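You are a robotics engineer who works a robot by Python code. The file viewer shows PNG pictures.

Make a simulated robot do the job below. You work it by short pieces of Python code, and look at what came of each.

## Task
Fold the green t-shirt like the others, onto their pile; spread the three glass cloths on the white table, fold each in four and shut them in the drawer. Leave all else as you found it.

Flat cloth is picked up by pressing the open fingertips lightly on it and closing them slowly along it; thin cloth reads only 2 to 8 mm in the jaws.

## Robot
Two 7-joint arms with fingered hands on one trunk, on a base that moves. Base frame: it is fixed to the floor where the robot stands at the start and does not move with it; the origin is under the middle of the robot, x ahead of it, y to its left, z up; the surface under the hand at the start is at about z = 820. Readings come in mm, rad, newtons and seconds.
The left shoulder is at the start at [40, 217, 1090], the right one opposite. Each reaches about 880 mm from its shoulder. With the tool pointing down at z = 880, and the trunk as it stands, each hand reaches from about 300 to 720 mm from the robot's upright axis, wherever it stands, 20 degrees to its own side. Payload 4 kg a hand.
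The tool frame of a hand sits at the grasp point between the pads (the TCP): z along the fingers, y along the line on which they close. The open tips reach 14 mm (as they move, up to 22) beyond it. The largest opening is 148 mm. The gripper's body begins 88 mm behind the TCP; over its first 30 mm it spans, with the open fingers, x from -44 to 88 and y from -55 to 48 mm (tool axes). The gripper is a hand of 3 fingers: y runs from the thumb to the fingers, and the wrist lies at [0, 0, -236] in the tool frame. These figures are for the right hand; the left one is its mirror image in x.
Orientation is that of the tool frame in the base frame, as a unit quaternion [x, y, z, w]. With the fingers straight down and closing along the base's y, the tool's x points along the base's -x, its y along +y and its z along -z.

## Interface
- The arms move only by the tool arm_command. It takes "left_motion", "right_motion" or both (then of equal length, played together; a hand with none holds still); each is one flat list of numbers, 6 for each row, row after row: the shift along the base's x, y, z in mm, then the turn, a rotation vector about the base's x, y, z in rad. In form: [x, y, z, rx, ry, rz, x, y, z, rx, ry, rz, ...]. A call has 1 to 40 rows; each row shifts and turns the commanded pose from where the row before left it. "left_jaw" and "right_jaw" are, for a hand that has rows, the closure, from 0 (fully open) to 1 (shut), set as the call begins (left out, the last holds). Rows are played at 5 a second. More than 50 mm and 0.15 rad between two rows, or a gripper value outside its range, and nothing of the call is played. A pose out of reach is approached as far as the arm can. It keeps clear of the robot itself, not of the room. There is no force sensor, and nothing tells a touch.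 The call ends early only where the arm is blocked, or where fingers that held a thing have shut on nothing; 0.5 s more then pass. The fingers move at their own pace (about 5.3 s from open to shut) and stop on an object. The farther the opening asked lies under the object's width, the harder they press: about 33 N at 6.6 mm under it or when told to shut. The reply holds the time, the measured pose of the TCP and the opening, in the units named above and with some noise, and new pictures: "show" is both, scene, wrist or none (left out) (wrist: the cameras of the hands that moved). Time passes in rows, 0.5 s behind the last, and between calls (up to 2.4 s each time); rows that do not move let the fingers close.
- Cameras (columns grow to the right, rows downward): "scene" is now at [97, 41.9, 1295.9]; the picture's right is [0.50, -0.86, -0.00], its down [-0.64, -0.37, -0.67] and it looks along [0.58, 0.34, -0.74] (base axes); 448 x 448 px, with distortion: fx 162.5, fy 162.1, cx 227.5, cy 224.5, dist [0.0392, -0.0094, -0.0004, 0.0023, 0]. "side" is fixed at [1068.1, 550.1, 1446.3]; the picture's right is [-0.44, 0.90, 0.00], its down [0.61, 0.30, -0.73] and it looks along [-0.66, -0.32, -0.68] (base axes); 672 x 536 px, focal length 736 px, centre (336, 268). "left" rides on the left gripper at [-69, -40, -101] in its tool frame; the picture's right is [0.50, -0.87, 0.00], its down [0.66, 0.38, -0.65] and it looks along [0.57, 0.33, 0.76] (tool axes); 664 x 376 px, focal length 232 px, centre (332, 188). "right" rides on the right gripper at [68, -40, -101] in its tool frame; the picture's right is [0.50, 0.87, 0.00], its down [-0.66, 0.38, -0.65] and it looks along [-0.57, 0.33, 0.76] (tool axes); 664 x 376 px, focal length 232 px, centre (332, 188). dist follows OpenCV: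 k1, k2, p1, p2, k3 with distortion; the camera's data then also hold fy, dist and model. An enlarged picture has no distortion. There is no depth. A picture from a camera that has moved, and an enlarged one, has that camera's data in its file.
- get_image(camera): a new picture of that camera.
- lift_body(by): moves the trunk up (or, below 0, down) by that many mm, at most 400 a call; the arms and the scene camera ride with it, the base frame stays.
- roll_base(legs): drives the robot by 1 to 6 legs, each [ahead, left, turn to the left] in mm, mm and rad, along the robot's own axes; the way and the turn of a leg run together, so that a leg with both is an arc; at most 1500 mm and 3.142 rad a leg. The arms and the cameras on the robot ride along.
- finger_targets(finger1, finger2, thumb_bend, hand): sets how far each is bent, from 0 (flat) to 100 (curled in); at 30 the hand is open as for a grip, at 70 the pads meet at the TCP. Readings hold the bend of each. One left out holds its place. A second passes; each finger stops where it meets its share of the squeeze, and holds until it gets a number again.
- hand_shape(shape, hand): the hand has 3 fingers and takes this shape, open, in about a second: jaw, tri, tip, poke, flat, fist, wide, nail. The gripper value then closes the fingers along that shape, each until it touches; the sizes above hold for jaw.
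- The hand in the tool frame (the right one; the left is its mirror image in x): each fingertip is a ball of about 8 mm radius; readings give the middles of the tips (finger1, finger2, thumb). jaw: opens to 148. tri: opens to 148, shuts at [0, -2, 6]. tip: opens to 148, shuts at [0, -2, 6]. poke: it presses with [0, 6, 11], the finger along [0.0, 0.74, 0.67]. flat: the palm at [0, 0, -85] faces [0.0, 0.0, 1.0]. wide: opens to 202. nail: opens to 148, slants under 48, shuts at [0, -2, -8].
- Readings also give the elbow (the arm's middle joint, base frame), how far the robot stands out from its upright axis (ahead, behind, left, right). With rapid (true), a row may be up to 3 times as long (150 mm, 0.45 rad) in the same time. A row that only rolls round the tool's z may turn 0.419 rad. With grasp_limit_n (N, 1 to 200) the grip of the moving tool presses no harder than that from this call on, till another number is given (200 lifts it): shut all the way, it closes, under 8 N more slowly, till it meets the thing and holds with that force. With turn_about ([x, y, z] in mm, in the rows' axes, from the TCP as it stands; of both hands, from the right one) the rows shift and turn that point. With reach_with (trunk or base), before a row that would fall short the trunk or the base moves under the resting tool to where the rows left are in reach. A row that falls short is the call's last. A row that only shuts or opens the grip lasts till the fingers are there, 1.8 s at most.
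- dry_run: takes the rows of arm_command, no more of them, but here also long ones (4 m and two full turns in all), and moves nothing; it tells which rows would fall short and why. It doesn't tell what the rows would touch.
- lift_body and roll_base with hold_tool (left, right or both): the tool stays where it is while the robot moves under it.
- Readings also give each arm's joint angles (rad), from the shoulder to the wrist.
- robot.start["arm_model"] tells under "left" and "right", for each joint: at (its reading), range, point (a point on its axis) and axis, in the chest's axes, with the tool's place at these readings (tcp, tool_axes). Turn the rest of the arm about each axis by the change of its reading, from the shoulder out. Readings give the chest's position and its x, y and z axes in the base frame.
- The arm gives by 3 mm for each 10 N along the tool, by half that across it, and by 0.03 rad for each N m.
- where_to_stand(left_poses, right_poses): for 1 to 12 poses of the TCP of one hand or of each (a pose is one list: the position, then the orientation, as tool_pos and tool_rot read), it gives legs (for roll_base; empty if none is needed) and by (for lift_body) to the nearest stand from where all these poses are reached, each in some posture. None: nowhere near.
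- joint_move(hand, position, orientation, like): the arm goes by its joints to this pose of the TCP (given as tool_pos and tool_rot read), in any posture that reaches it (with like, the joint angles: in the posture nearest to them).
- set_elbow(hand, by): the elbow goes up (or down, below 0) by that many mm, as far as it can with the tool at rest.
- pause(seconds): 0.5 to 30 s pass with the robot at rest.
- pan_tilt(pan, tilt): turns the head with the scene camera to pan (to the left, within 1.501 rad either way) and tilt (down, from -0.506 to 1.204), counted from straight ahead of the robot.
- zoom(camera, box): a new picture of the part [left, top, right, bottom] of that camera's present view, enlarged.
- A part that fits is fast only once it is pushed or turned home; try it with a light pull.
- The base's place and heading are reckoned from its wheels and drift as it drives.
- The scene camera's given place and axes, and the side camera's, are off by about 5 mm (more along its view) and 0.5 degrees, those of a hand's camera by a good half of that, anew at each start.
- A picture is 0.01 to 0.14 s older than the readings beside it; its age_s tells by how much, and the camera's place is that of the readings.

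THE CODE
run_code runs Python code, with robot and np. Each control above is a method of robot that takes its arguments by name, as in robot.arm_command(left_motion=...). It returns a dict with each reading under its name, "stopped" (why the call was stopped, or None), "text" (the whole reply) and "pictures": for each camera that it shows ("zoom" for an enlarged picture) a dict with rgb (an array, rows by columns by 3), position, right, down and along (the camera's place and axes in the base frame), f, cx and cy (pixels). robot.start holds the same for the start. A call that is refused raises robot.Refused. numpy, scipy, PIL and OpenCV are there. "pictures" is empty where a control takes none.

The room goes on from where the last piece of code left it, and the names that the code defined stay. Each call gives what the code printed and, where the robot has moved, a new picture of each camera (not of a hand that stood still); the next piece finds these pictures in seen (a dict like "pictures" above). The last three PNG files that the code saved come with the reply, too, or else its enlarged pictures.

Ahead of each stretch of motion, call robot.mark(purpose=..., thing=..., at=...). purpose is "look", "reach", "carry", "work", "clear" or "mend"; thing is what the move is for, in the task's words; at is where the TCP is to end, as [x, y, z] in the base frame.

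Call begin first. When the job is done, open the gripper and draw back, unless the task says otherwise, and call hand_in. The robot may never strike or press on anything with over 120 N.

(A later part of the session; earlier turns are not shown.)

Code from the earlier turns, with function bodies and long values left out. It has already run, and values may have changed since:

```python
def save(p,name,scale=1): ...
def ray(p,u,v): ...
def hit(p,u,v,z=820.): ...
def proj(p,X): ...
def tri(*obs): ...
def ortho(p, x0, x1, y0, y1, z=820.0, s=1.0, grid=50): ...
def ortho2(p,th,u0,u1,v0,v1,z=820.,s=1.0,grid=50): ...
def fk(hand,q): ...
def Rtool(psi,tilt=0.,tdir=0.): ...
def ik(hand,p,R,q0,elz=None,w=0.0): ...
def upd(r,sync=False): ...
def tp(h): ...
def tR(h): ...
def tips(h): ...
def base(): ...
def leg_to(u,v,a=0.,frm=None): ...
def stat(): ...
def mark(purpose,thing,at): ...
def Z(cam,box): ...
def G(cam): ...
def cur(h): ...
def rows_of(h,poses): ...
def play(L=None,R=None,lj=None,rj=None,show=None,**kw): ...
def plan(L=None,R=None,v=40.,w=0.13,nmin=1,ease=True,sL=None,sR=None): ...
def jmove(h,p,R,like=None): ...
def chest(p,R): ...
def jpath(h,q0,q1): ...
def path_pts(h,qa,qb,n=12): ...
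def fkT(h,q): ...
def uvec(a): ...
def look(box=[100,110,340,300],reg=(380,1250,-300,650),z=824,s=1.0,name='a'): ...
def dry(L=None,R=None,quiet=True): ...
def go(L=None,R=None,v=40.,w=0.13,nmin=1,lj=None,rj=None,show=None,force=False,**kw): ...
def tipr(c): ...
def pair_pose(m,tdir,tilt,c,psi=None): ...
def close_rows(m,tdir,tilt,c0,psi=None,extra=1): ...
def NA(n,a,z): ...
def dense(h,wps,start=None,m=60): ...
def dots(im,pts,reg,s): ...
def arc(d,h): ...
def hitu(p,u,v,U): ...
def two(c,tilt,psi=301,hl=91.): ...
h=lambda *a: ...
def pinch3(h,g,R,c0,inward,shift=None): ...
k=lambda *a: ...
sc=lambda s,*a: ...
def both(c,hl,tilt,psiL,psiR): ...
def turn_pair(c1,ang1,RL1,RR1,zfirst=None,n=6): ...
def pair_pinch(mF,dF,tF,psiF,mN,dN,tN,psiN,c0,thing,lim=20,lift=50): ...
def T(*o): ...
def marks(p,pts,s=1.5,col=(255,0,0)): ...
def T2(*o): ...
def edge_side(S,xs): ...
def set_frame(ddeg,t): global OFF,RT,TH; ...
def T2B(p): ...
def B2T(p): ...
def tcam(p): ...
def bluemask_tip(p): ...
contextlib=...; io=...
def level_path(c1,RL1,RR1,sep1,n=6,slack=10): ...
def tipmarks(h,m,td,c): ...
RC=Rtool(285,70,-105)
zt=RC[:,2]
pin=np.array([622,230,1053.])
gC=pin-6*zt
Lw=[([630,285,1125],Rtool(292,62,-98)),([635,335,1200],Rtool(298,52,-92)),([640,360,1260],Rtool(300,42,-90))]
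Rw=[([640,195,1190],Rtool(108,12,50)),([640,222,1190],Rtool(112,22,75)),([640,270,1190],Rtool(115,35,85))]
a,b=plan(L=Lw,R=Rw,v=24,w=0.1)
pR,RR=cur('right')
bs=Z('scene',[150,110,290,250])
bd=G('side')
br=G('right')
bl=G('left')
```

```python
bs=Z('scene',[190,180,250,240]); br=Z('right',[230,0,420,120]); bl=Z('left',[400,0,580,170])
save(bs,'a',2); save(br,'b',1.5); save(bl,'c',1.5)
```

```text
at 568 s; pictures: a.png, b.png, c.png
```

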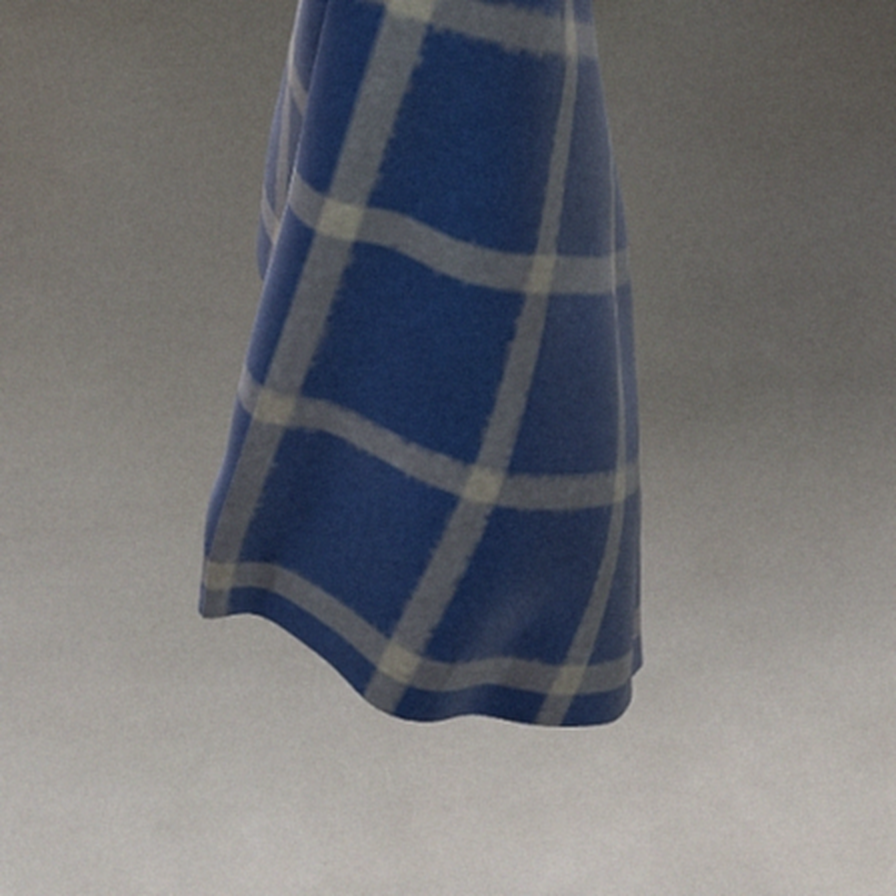

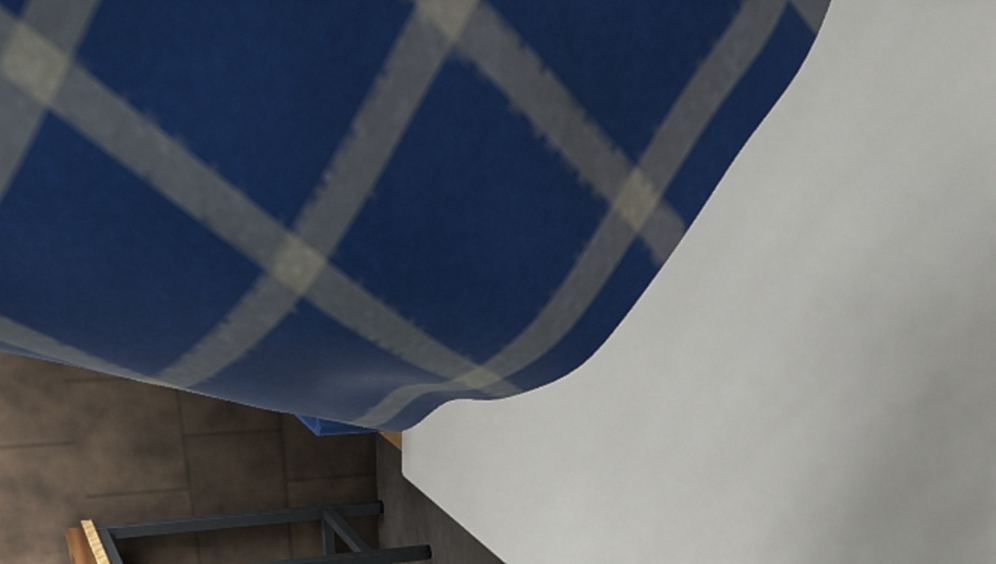

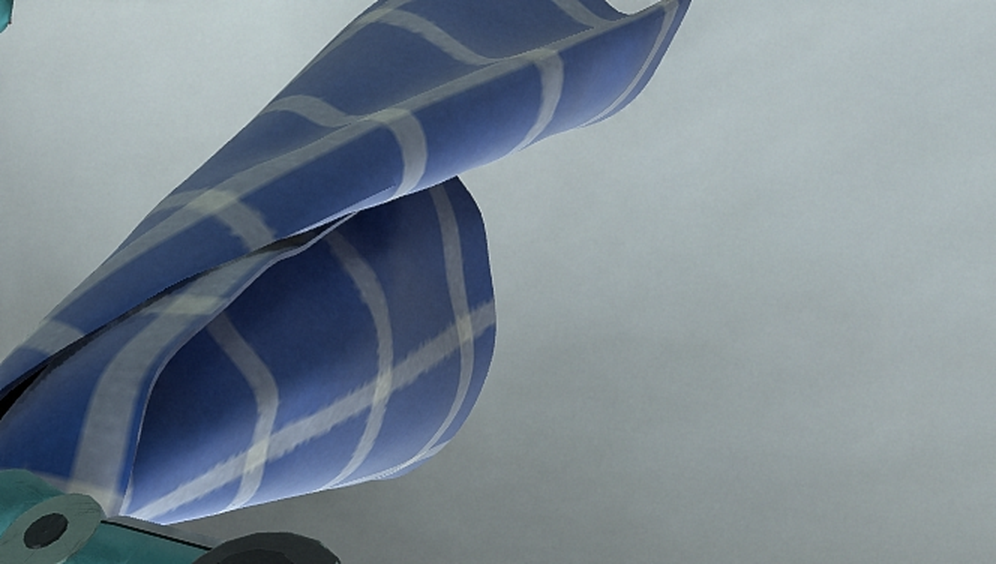

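```python
Lw=[([660,375,1265],Rtool(350,42,-40)),([670,390,1270],Rtool(400,42,10))]
Rw=[([572,180,1035],Rtool(245,63,80)),([570,200,1030],Rtool(250,60,72))]
a,b=plan(L=Lw,R=Rw,v=20,w=0.085); print(len(a)); assert dry(a,b)
mark('mend','blue glass cloth (turn the fold end to the right hand)',Lw[-1][0])
play(a,b); upd(robot.pause(seconds=2.5)); stat()
bs=Z('scene',[180,165,260,245]); bd=Z('side',[400,120,672,420]); br=G('right'); bl=G('left')
save(bs,'a',2); save(bd,'b',1.3); save(np.vstack([bl['rgb'],br['rgb']]),'c',1.5)
```

```text
22
t 575.8 stopped None base [106.32 302.35   0.02] chest 1221.2
left tcp [ 671.95  387.9  1270.3 ] cmd [ 670.  390. 1270.] open 0.0 bend [70.0, 68.0, 70.0] q [2.389, 0.29, -1.955, 1.712, 2.084, -1.587, 2.447]
right tcp [ 569.9   196.93 1029.5 ] cmd [ 570.  200. 1030.] open 42.4 bend [59.0, 59.0, 59.0] q [0.695, 0.93, -0.649, 2.138, -1.868, 1.107, -0.637]
at 576 s; pictures: scene, right, left, side, a.png, b.png, c.png
```

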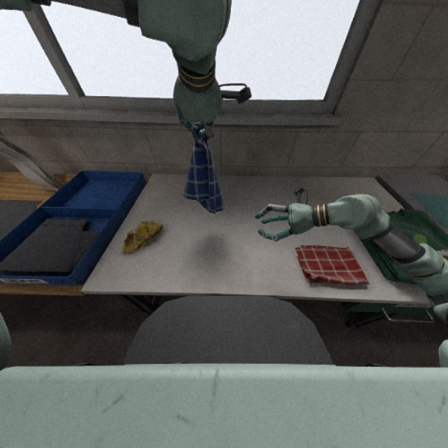

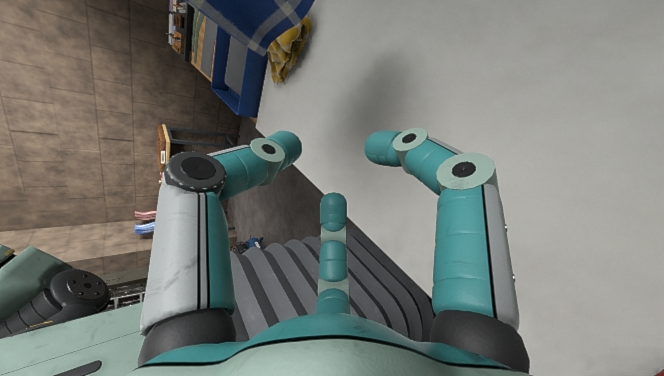

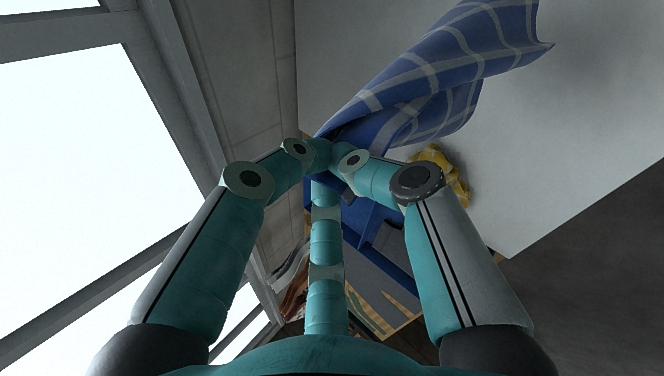

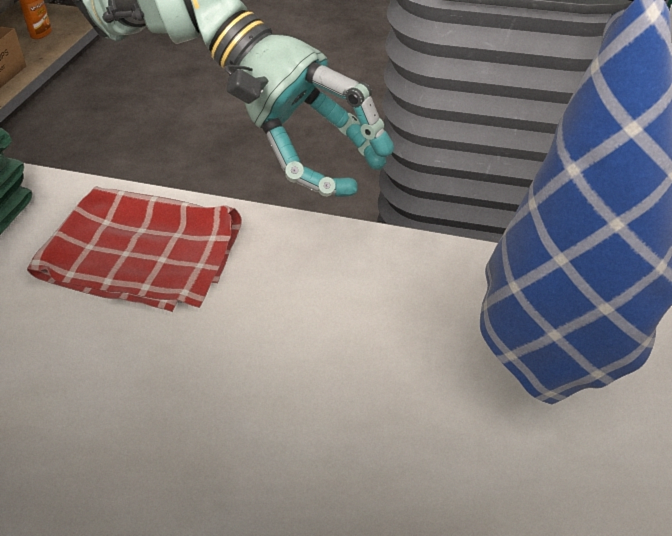

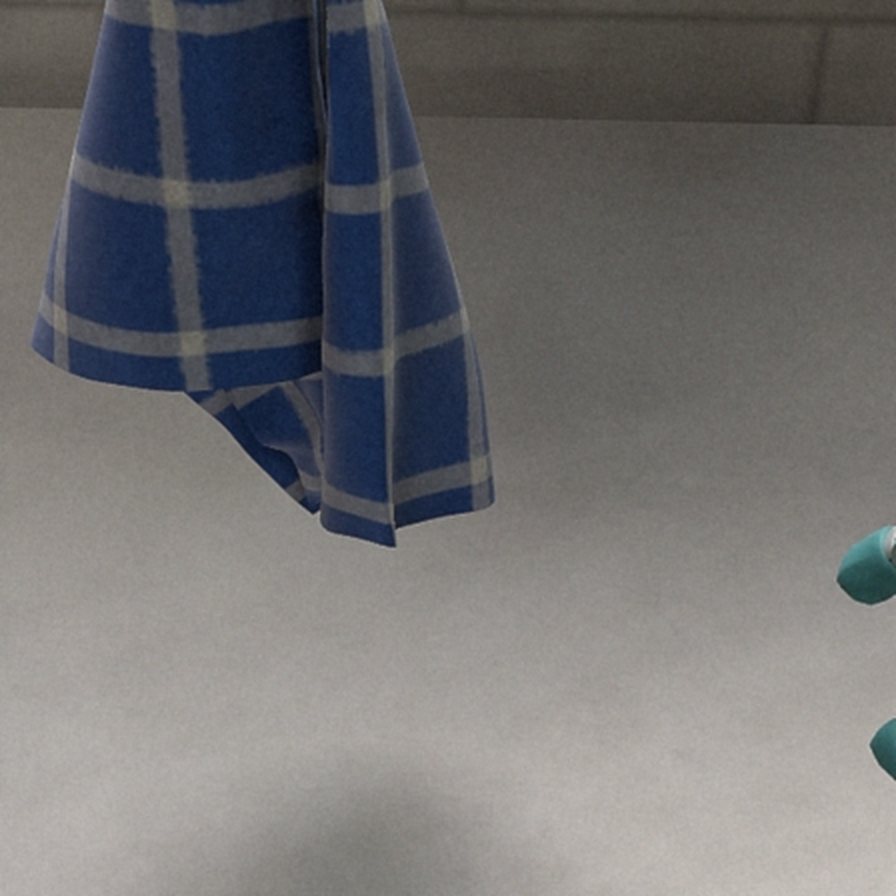

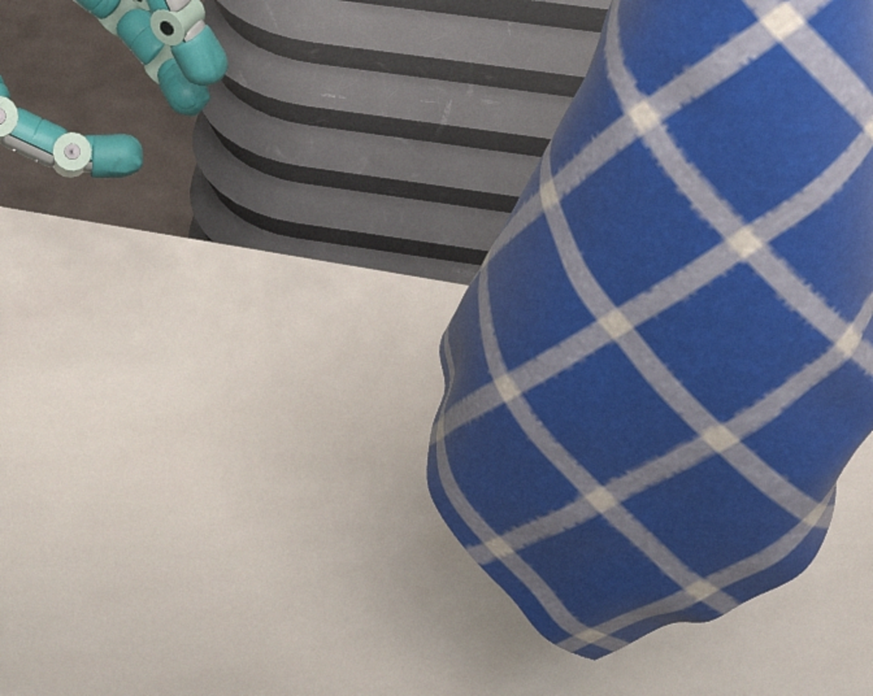

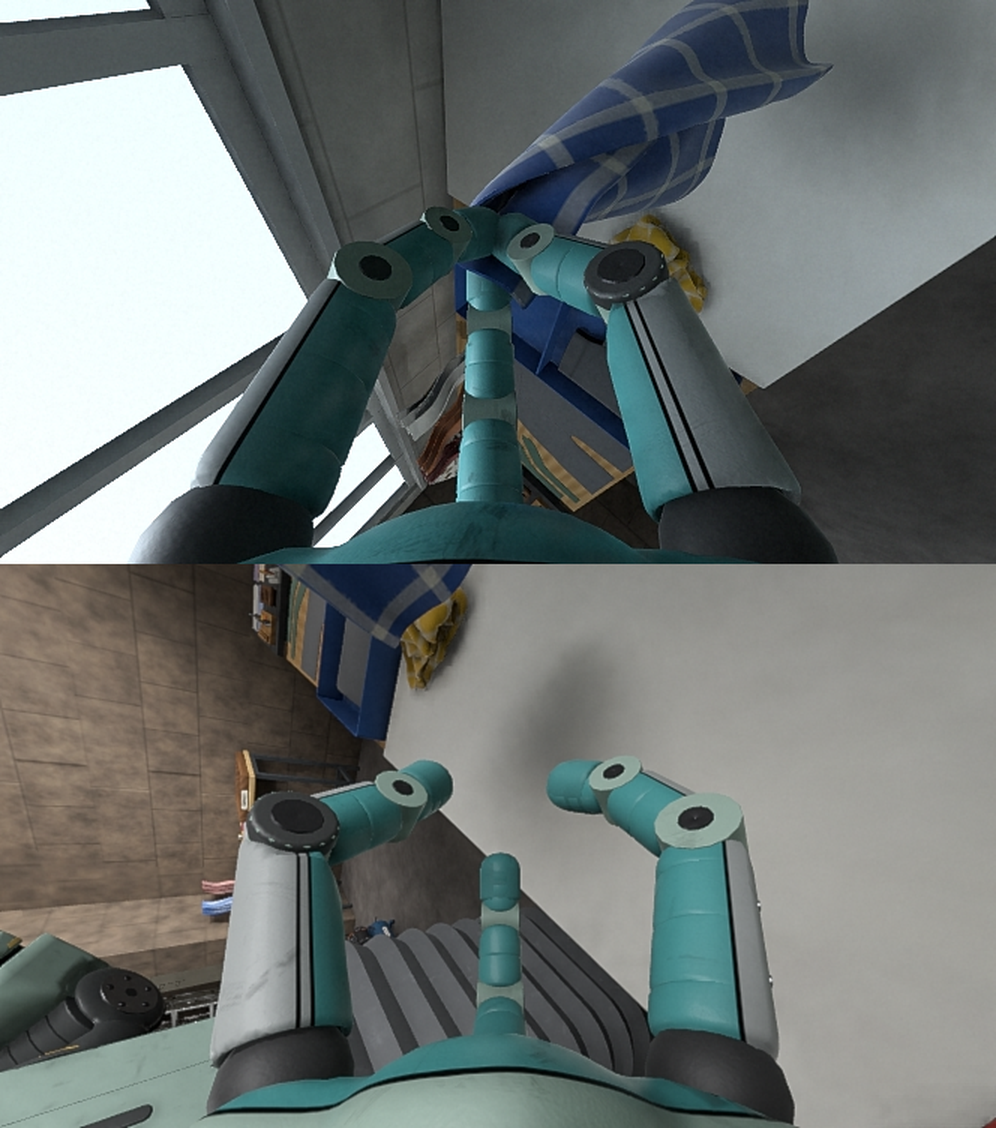

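```python
bs=Z('scene',[195,180,240,225]); bl=Z('left',[450,0,570,100]); br=Z('right',[200,0,330,80])
save(bs,'a',2); save(bl,'b',1.5); save(br,'c',1.5)
```

```text
at 576 s; pictures: a.png, b.png, c.png
```

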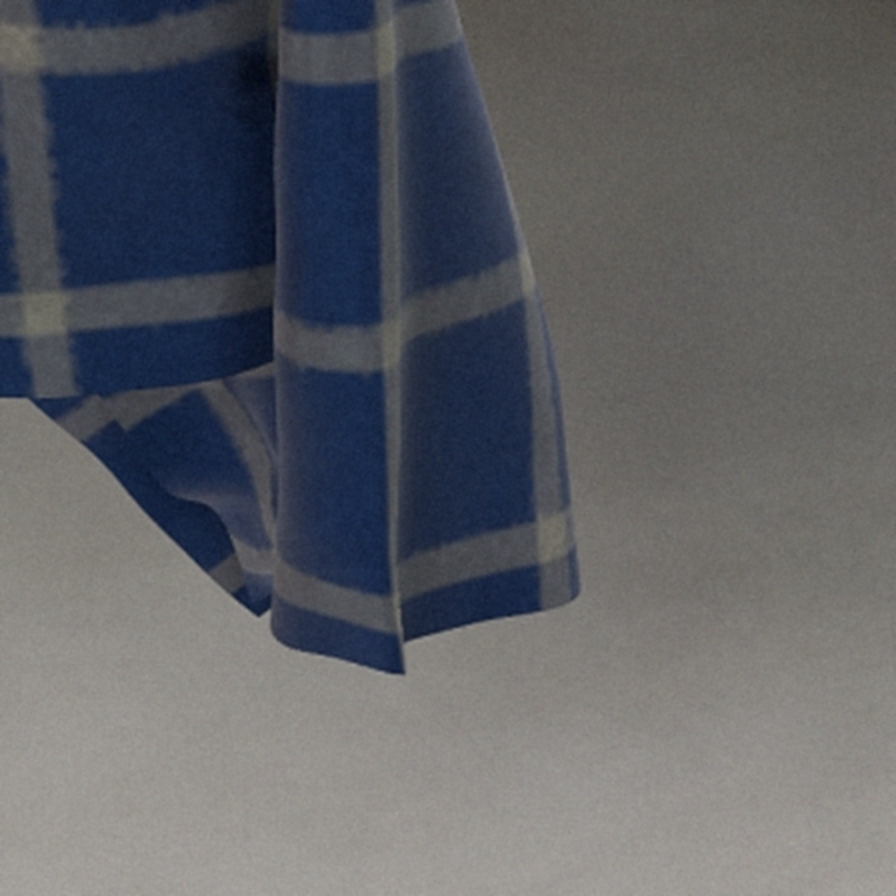

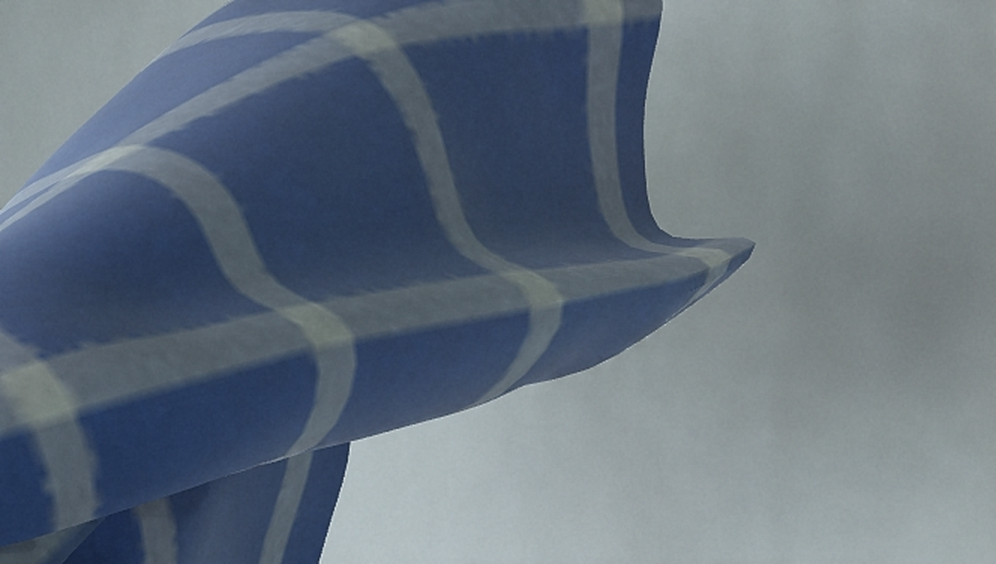

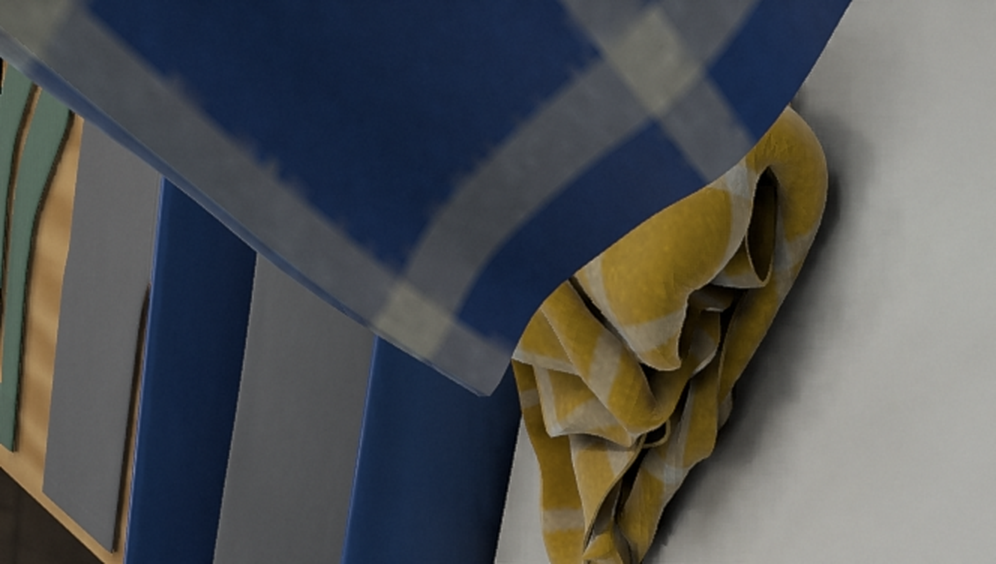

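```python
F,e=T2((bs,2,405,673),(bl,1.5,755,245),(br,1.5,488,395)); print(F,e)
print('x',T2((bs,2,553,535),(bl,1.5,603,8),(br,1.5,650,60)))
print('nose up',T2((bs,2,388,345),(bl,1.5,545,292),(br,1.5,15,50)))
print('nose up2',T2((bs,2,385,52),(bl,1.5,330,340)))
print('left bend',T2((bs,2,273,632),(bl,1.5,590,370)))
```

```text
[ 615.8  355.9 1016.8] [2.0, 1.8, 0.8]
x (array([ 655.6,  331.5, 1014. ]), [1.7, 1.6, 0.8])
nose up (array([ 634.6,  356.9, 1074.8]), [2.5, 1.5, 2.1])
nose up2 (array([ 652.2,  356.8, 1122.9]), [0.5, 0.5])
left bend (array([ 625.1,  379.6, 1018. ]), [2.4, 2.4])
at 576 s; pictures: none, as the robot has not moved
```

```python
pin=np.array([638,361,1040.])
def qdry(a,b):
    with contextlib.redirect_stdout(io.StringIO()): return dry(a,b)
for td in (20,30,40):
  for tl in (35,45,55):
    out=[]
    for off in (240,120):
        RC=Rtool(td+off,tl,td); zt=RC[:,2]; gC=pin-6*zt
        a,b=plan(R=[(gC-zt*90,Rtool(td+off+3,tl+2,td+8)),(gC-zt*45,RC),(gC,RC)],v=25); out.append(qdry(None,b))
    print(td,tl,out)
```

```text
20 35 [True, True]
20 45 [True, True]
20 55 [True, True]
30 35 [True, True]
30 45 [True, True]
30 55 [True, True]
40 35 [True, True]
40 45 [True, True]
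40 55 [True, True]
at 576 s; pictures: scene, side
```

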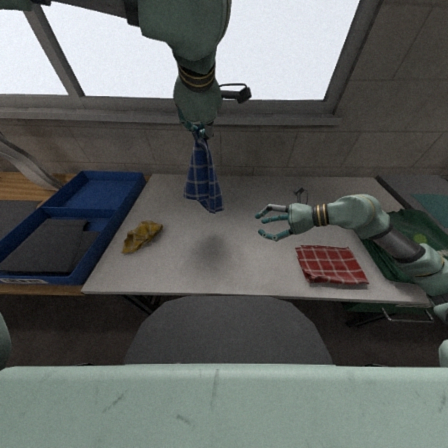

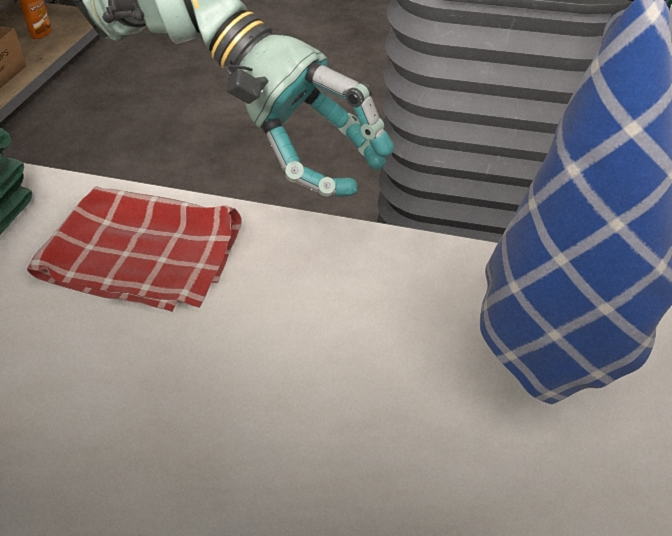

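```python
td,tl=25,55
RC=Rtool(td+120,tl,td); zt=RC[:,2]; gC=pin-6*zt
mark('mend','blue glass cloth (take the other end of the fold)',gC)
go(R=[(gC-zt*95+[0,-35,-10],Rtool(185,57,45)),(gC-zt*50,RC)],v=28,w=0.145,rj=0.56); stat()
save(marks(G('right'),[pin,F]),'a'); save(marks(Z('left',[420,0,664,150]),[pin,F]),'b')
```

```text
t 581.9 stopped None base [106.32 302.35   0.02] chest 1220.8
left tcp [ 672.12  389.49 1270.1 ] cmd [ 670.  390. 1270.] open 0.0 bend [70.0, 68.0, 70.0] q [2.396, 0.288, -1.965, 1.712, 2.086, -1.576, 2.442]
right tcp [ 596.33  340.03 1071.9 ] cmd [ 596.43  341.61 1072.12] open 65.5 bend [52.0, 53.0, 52.0] q [1.948, 0.271, -2.033, 2.339, 1.023, -1.534, 0.347]
at 582 s; pictures: scene, right, side, a.png, b.png
```

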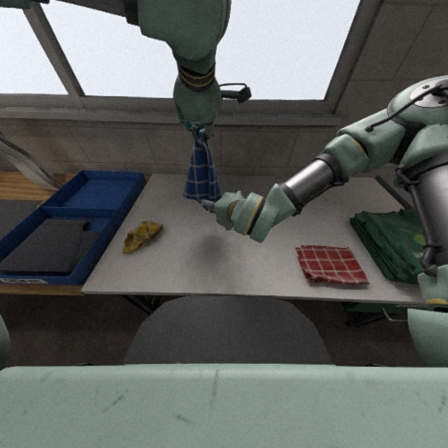

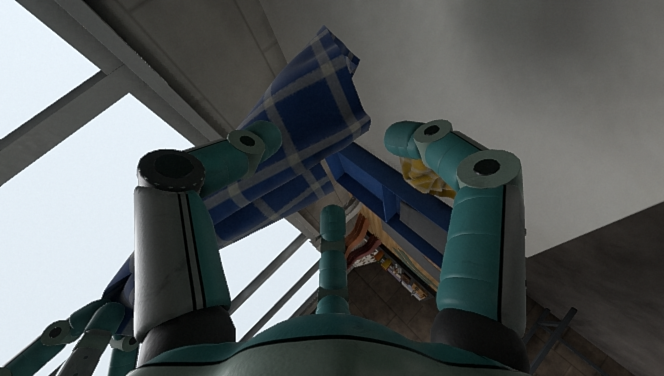

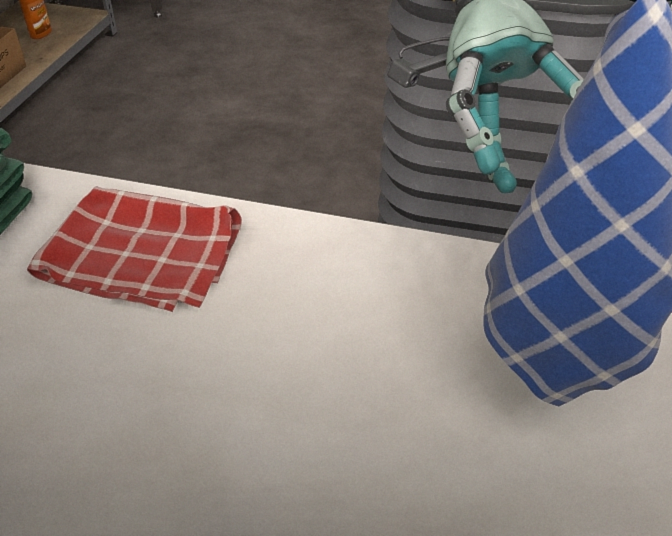

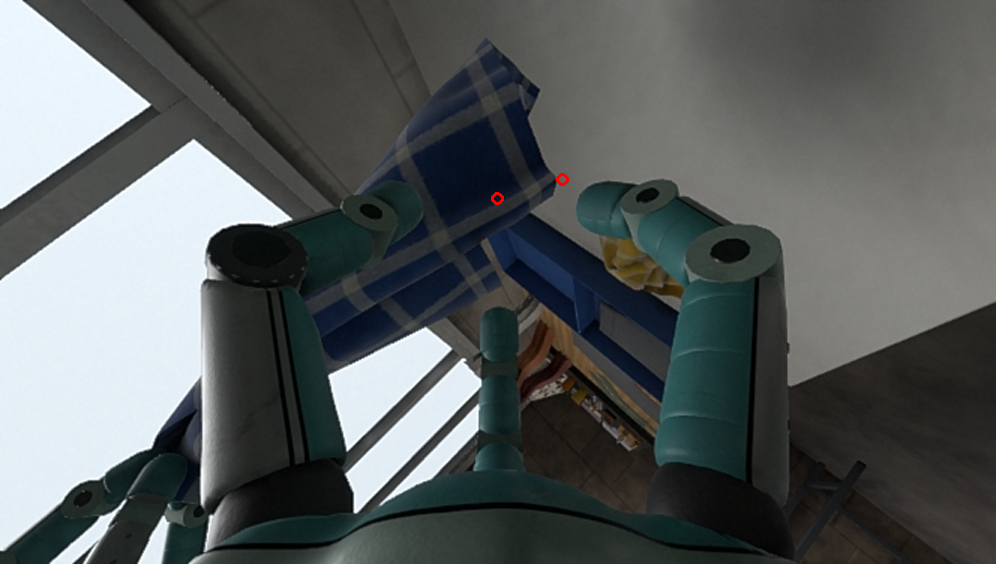

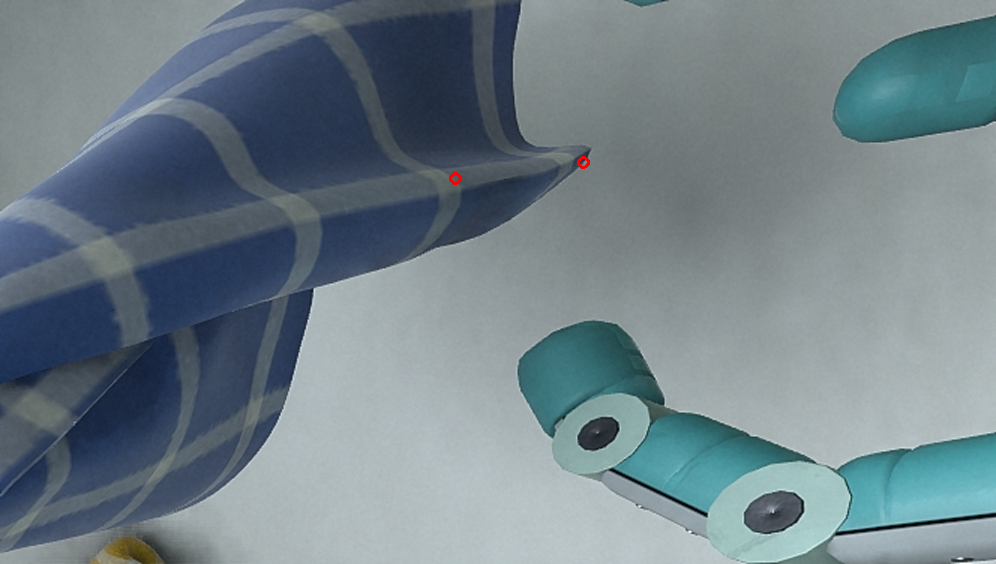

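```python
pin=np.array([638,361.5,1038.]); gC=pin-6*zt
go(R=[gC],v=16); save(G('right'),'a',1.5)
mark('mend','blue glass cloth (pinch the other end of the fold)',gC)
play(None,[(gC,RC)]*12,rj=1,grasp_limit_n=20); stat()
save(G('right'),'b',1.5); save(Z('left',[420,0,664,150]),'c',1.5)
```

```text
t 589.2 stopped None base [106.32 302.35   0.02] chest 1220.8
left tcp [ 672.38  389.85 1270.  ] cmd [ 670.  390. 1270.] open 0.0 bend [70.0, 68.0, 70.0] q [2.396, 0.288, -1.965, 1.712, 2.086, -1.576, 2.442]
right tcp [ 634.13  358.23 1040.8 ] cmd [ 633.55  359.42 1041.44] open 0.0 bend [70.0, 68.0, 70.0] q [1.852, 0.244, -2.053, 2.175, 0.922, -1.433, 0.246]
at 589 s; pictures: scene, right, side, a.png, b.png, c.png
```

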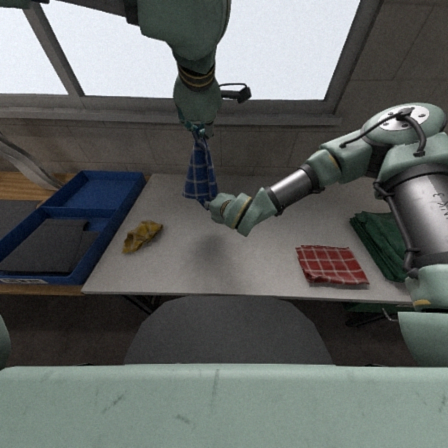

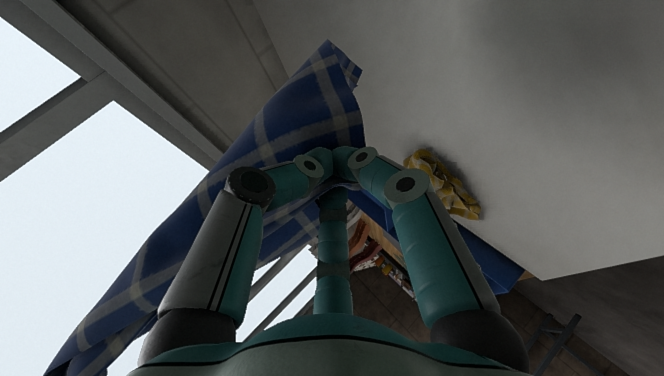

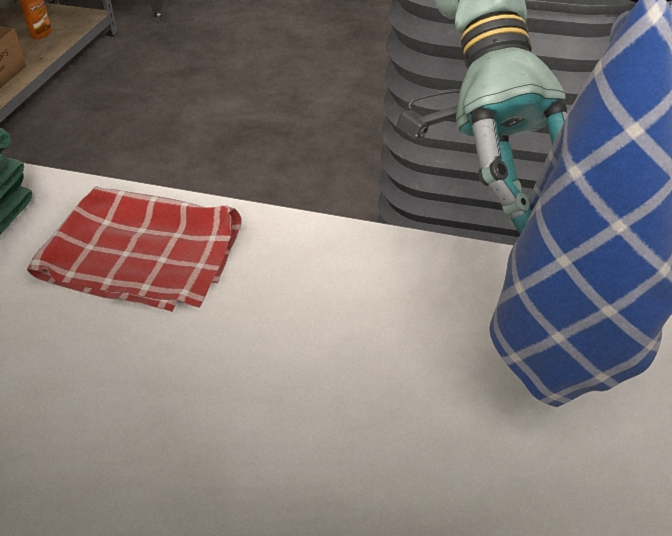

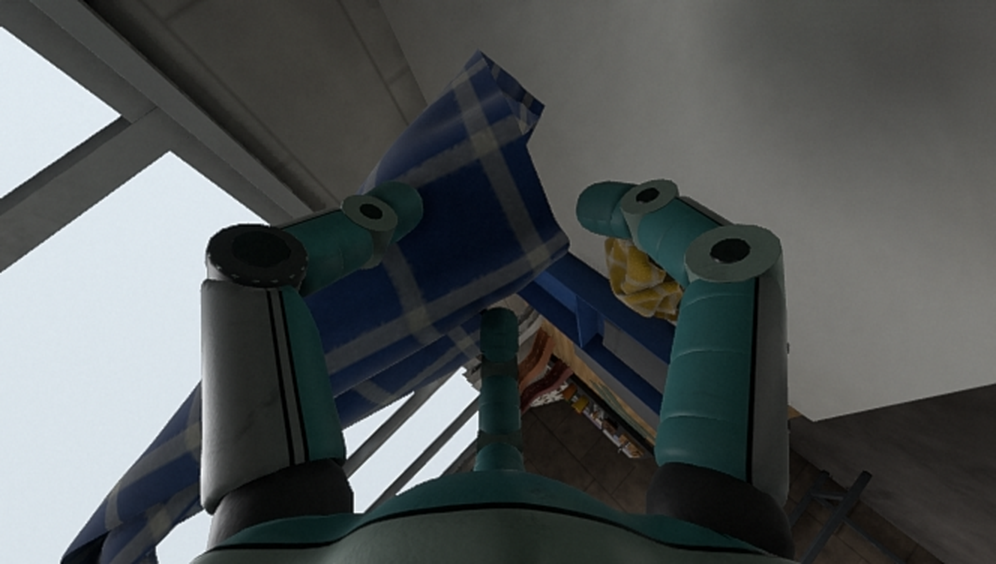

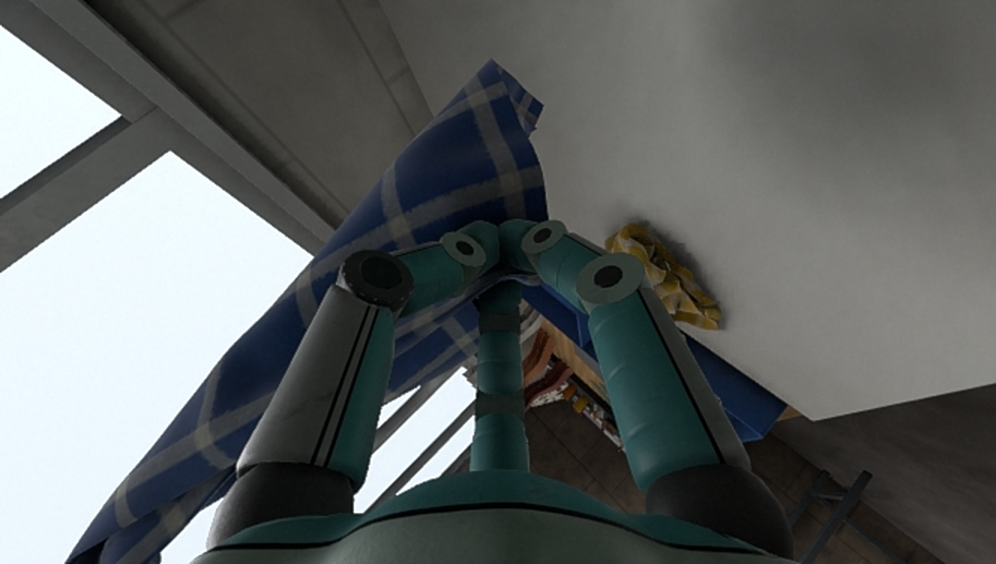

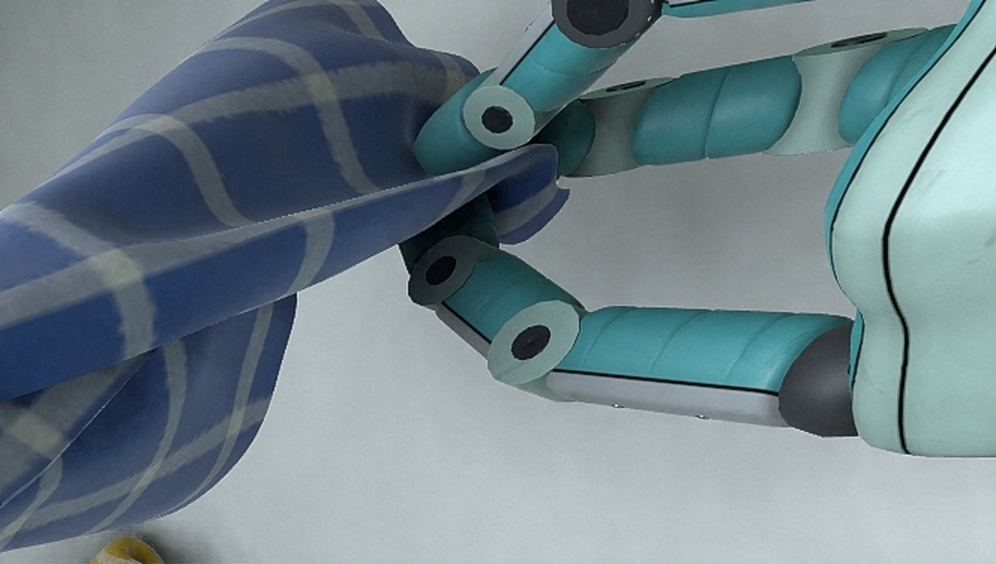

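```python
Lw,Rw,s0=level_path([720,265,1095],Rtool(297,22,0),Rtool(210,22,0),252,slack=6)
a,b=plan(L=Lw,R=Rw,v=22,w=0.1); print(s0,len(a)); assert dry(a,b)
mark('mend','blue glass cloth (hang in half again)',Lw[-1][0])
play(a,b); stat()
bs=Z('scene',[185,150,295,250]); bd=Z('side',[180,170,640,536])
save(bs,'a',2); save(bd,'b',1.4); save(np.vstack([G('left')['rgb'],G('right')['rgb']]),'c',1.3)
```

```text
233.45854620348157 19
t 593.7 stopped None base [106.32 302.35   0.02] chest 1221.8
left tcp [ 721.79  390.46 1094.5 ] cmd [ 720.  391. 1095.] open 0.0 bend [69.0, 68.0, 70.0] q [1.852, 0.346, -1.719, 1.531, 1.943, -1.656, 0.527]
right tcp [ 720.25  136.91 1094.1 ] cmd [ 720.  139. 1095.] open 0.0 bend [70.0, 68.0, 70.0] q [2.117, 0.52, -2.145, 1.635, 2.04, -1.269, -2.241]
at 595 s; pictures: scene, right, left, side, a.png, b.png, c.png
```

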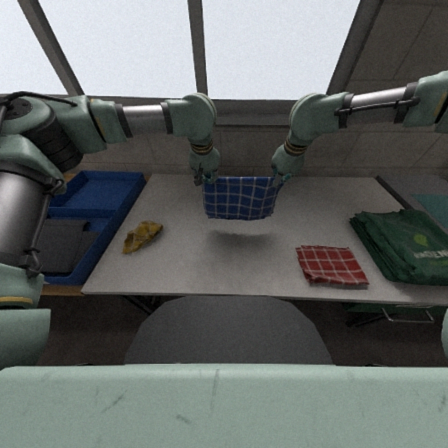

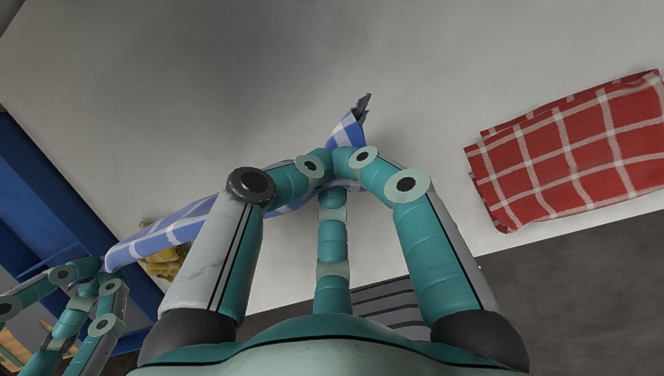

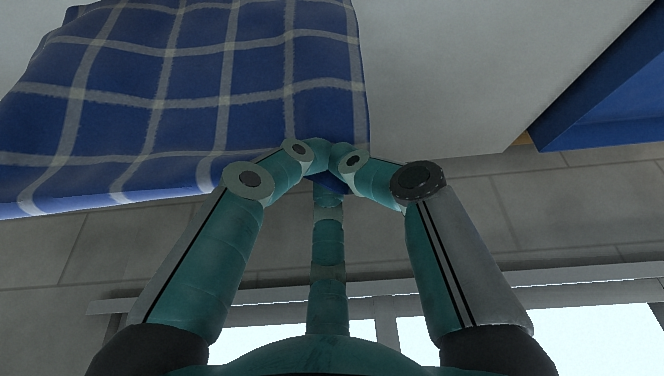

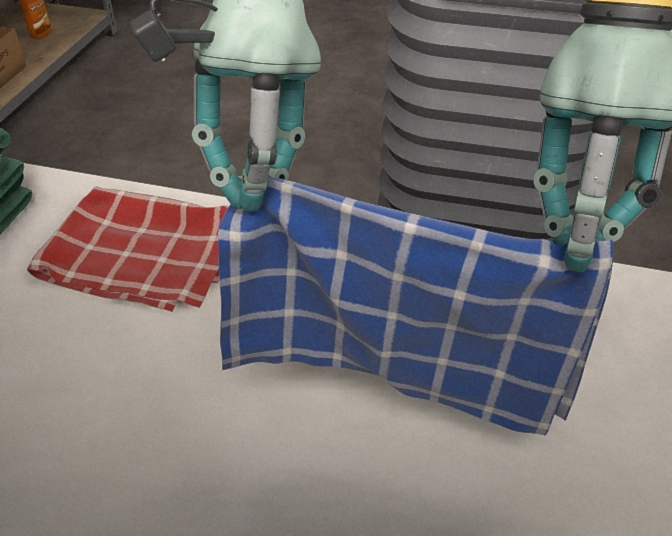

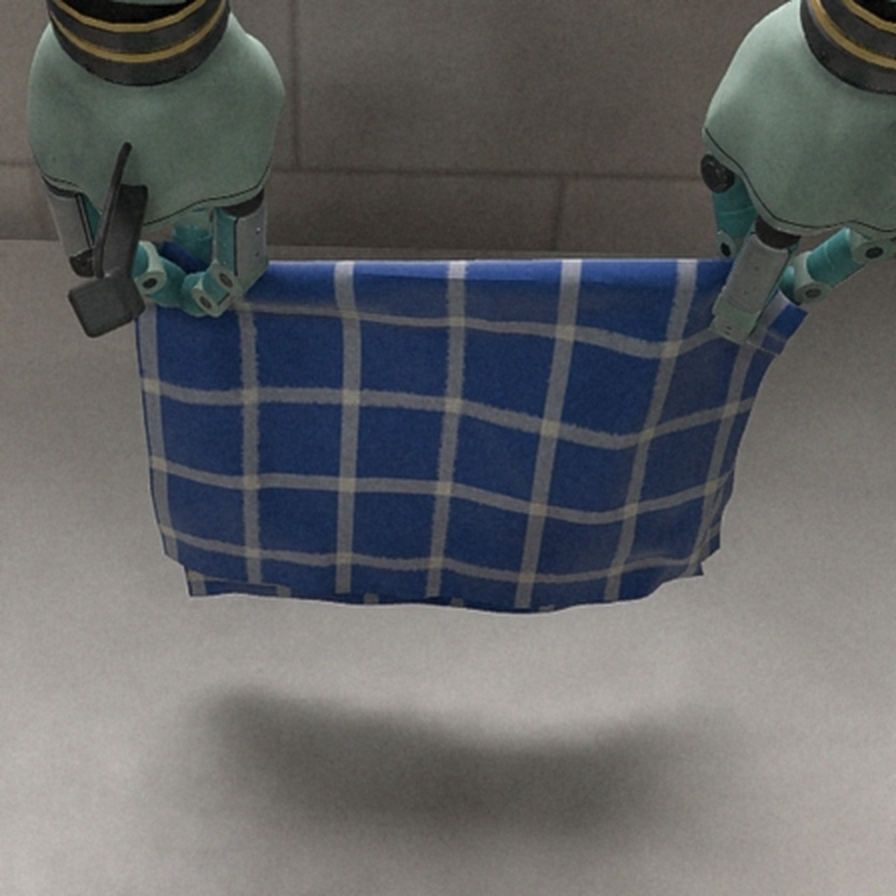

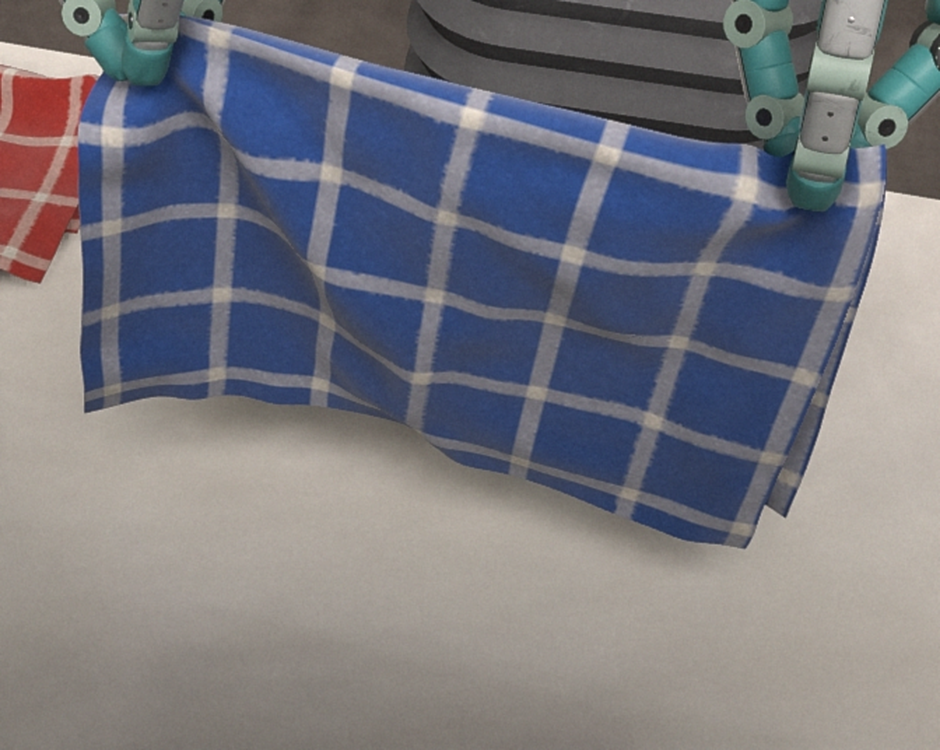

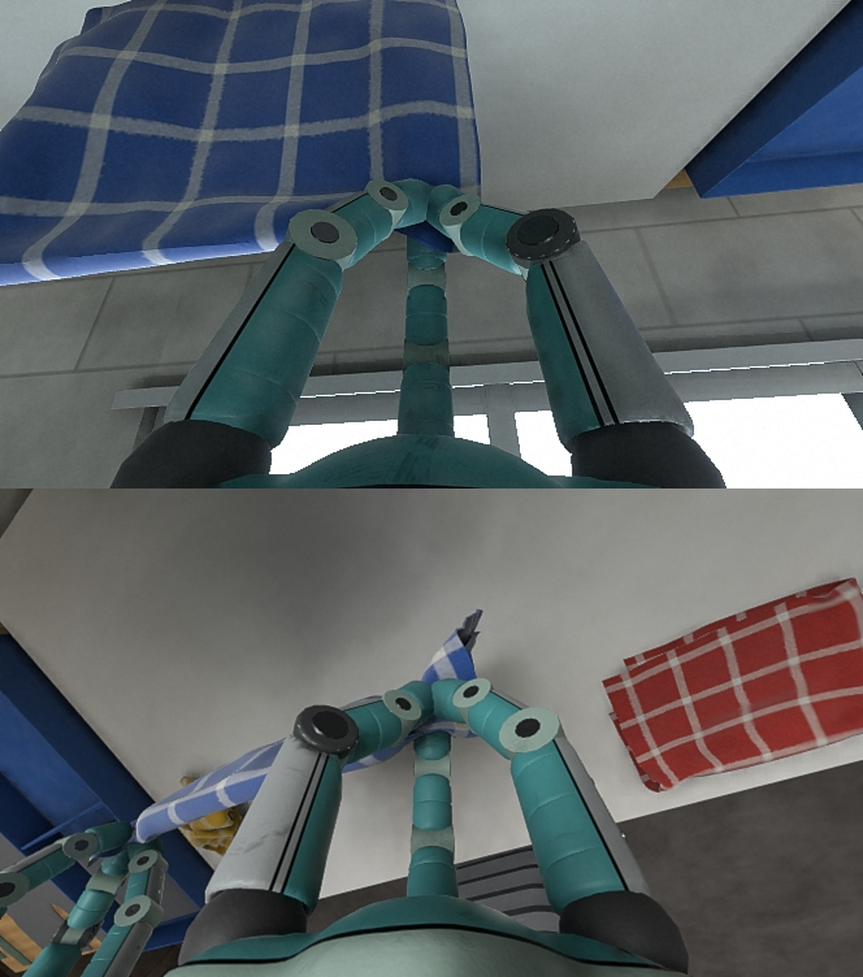

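```python
hl=128
wp=[([560,262,1075],12),([460,260,1035],5),([492,260,985],4),([580,260,905],2),([655,260,860],0),([700,260,846],0)]
Lw=[both(c,hl,t,297,210)[0] for c,t in wp]; Rw=[both(c,hl,t,297,210)[1] for c,t in wp]
a,b=plan(L=Lw,R=Rw,v=25); print(len(a),dry(a,b))
print(robot.start['arm_model']['right'] if False else [j['range'] for j in robot.start['arm_model']['right']['joints']] if 'joints' in robot.start['arm_model']['right'] else robot.start['arm_model']['right'].keys())
```

```text
25 True
dict_keys(['at', 'range', 'point', 'axis', 'slides', 'tcp', 'tool_axes'])
at 595 s; pictures: scene, side
```

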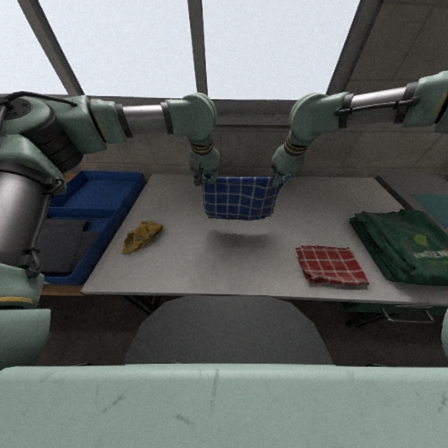

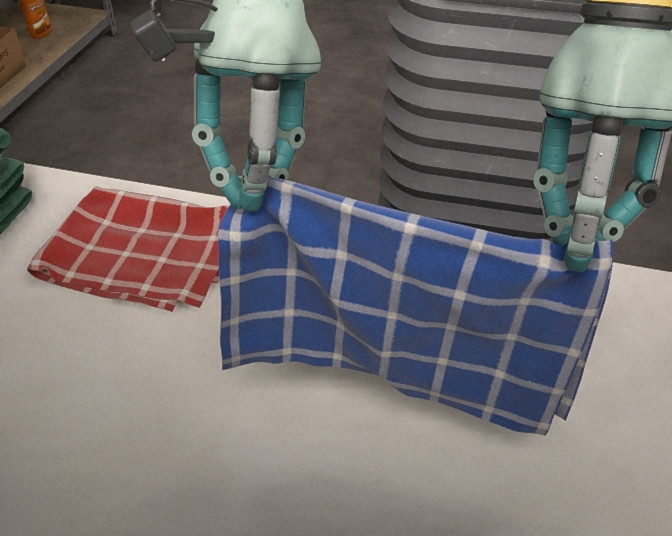

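```python
mark('work','blue glass cloth (fold in half, lay down)',Lw[-1][0])
play(a,b); stat(); print(robot.start['arm_model']['right']['range'])
p=look([150,180,320,310],(400,820,20,500),824,2.0,'a'); save(G('side'),'b',1.3); save(np.vstack([G('left')['rgb'],G('right')['rgb']]),'c',1.3)
```

```text
t 600.6 stopped None base [106.32 302.35   0.02] chest 1219.4
left tcp [702.38 387.27 845.6 ] cmd [700. 388. 846.] open 0.0 bend [69.0, 68.0, 70.0] q [1.424, 0.188, -1.777, 1.077, 1.96, -1.543, 0.192]
right tcp [700.41 130.04 844.8 ] cmd [700. 132. 846.] open 0.0 bend [70.0, 68.0, 70.0] q [1.559, 0.415, -2.051, 1.211, 2.115, -1.312, -2.513]
[[-1.15192, 2.96706], [-0.40143, 2.56563], [-2.56563, 2.56563], [0.03491, 2.51327], [-2.86234, 2.86234], [-2.86234, 2.86234], [-3.00197, 3.00197]]
at 601 s; pictures: scene, right, left, side, a.png, b.png, c.png
```

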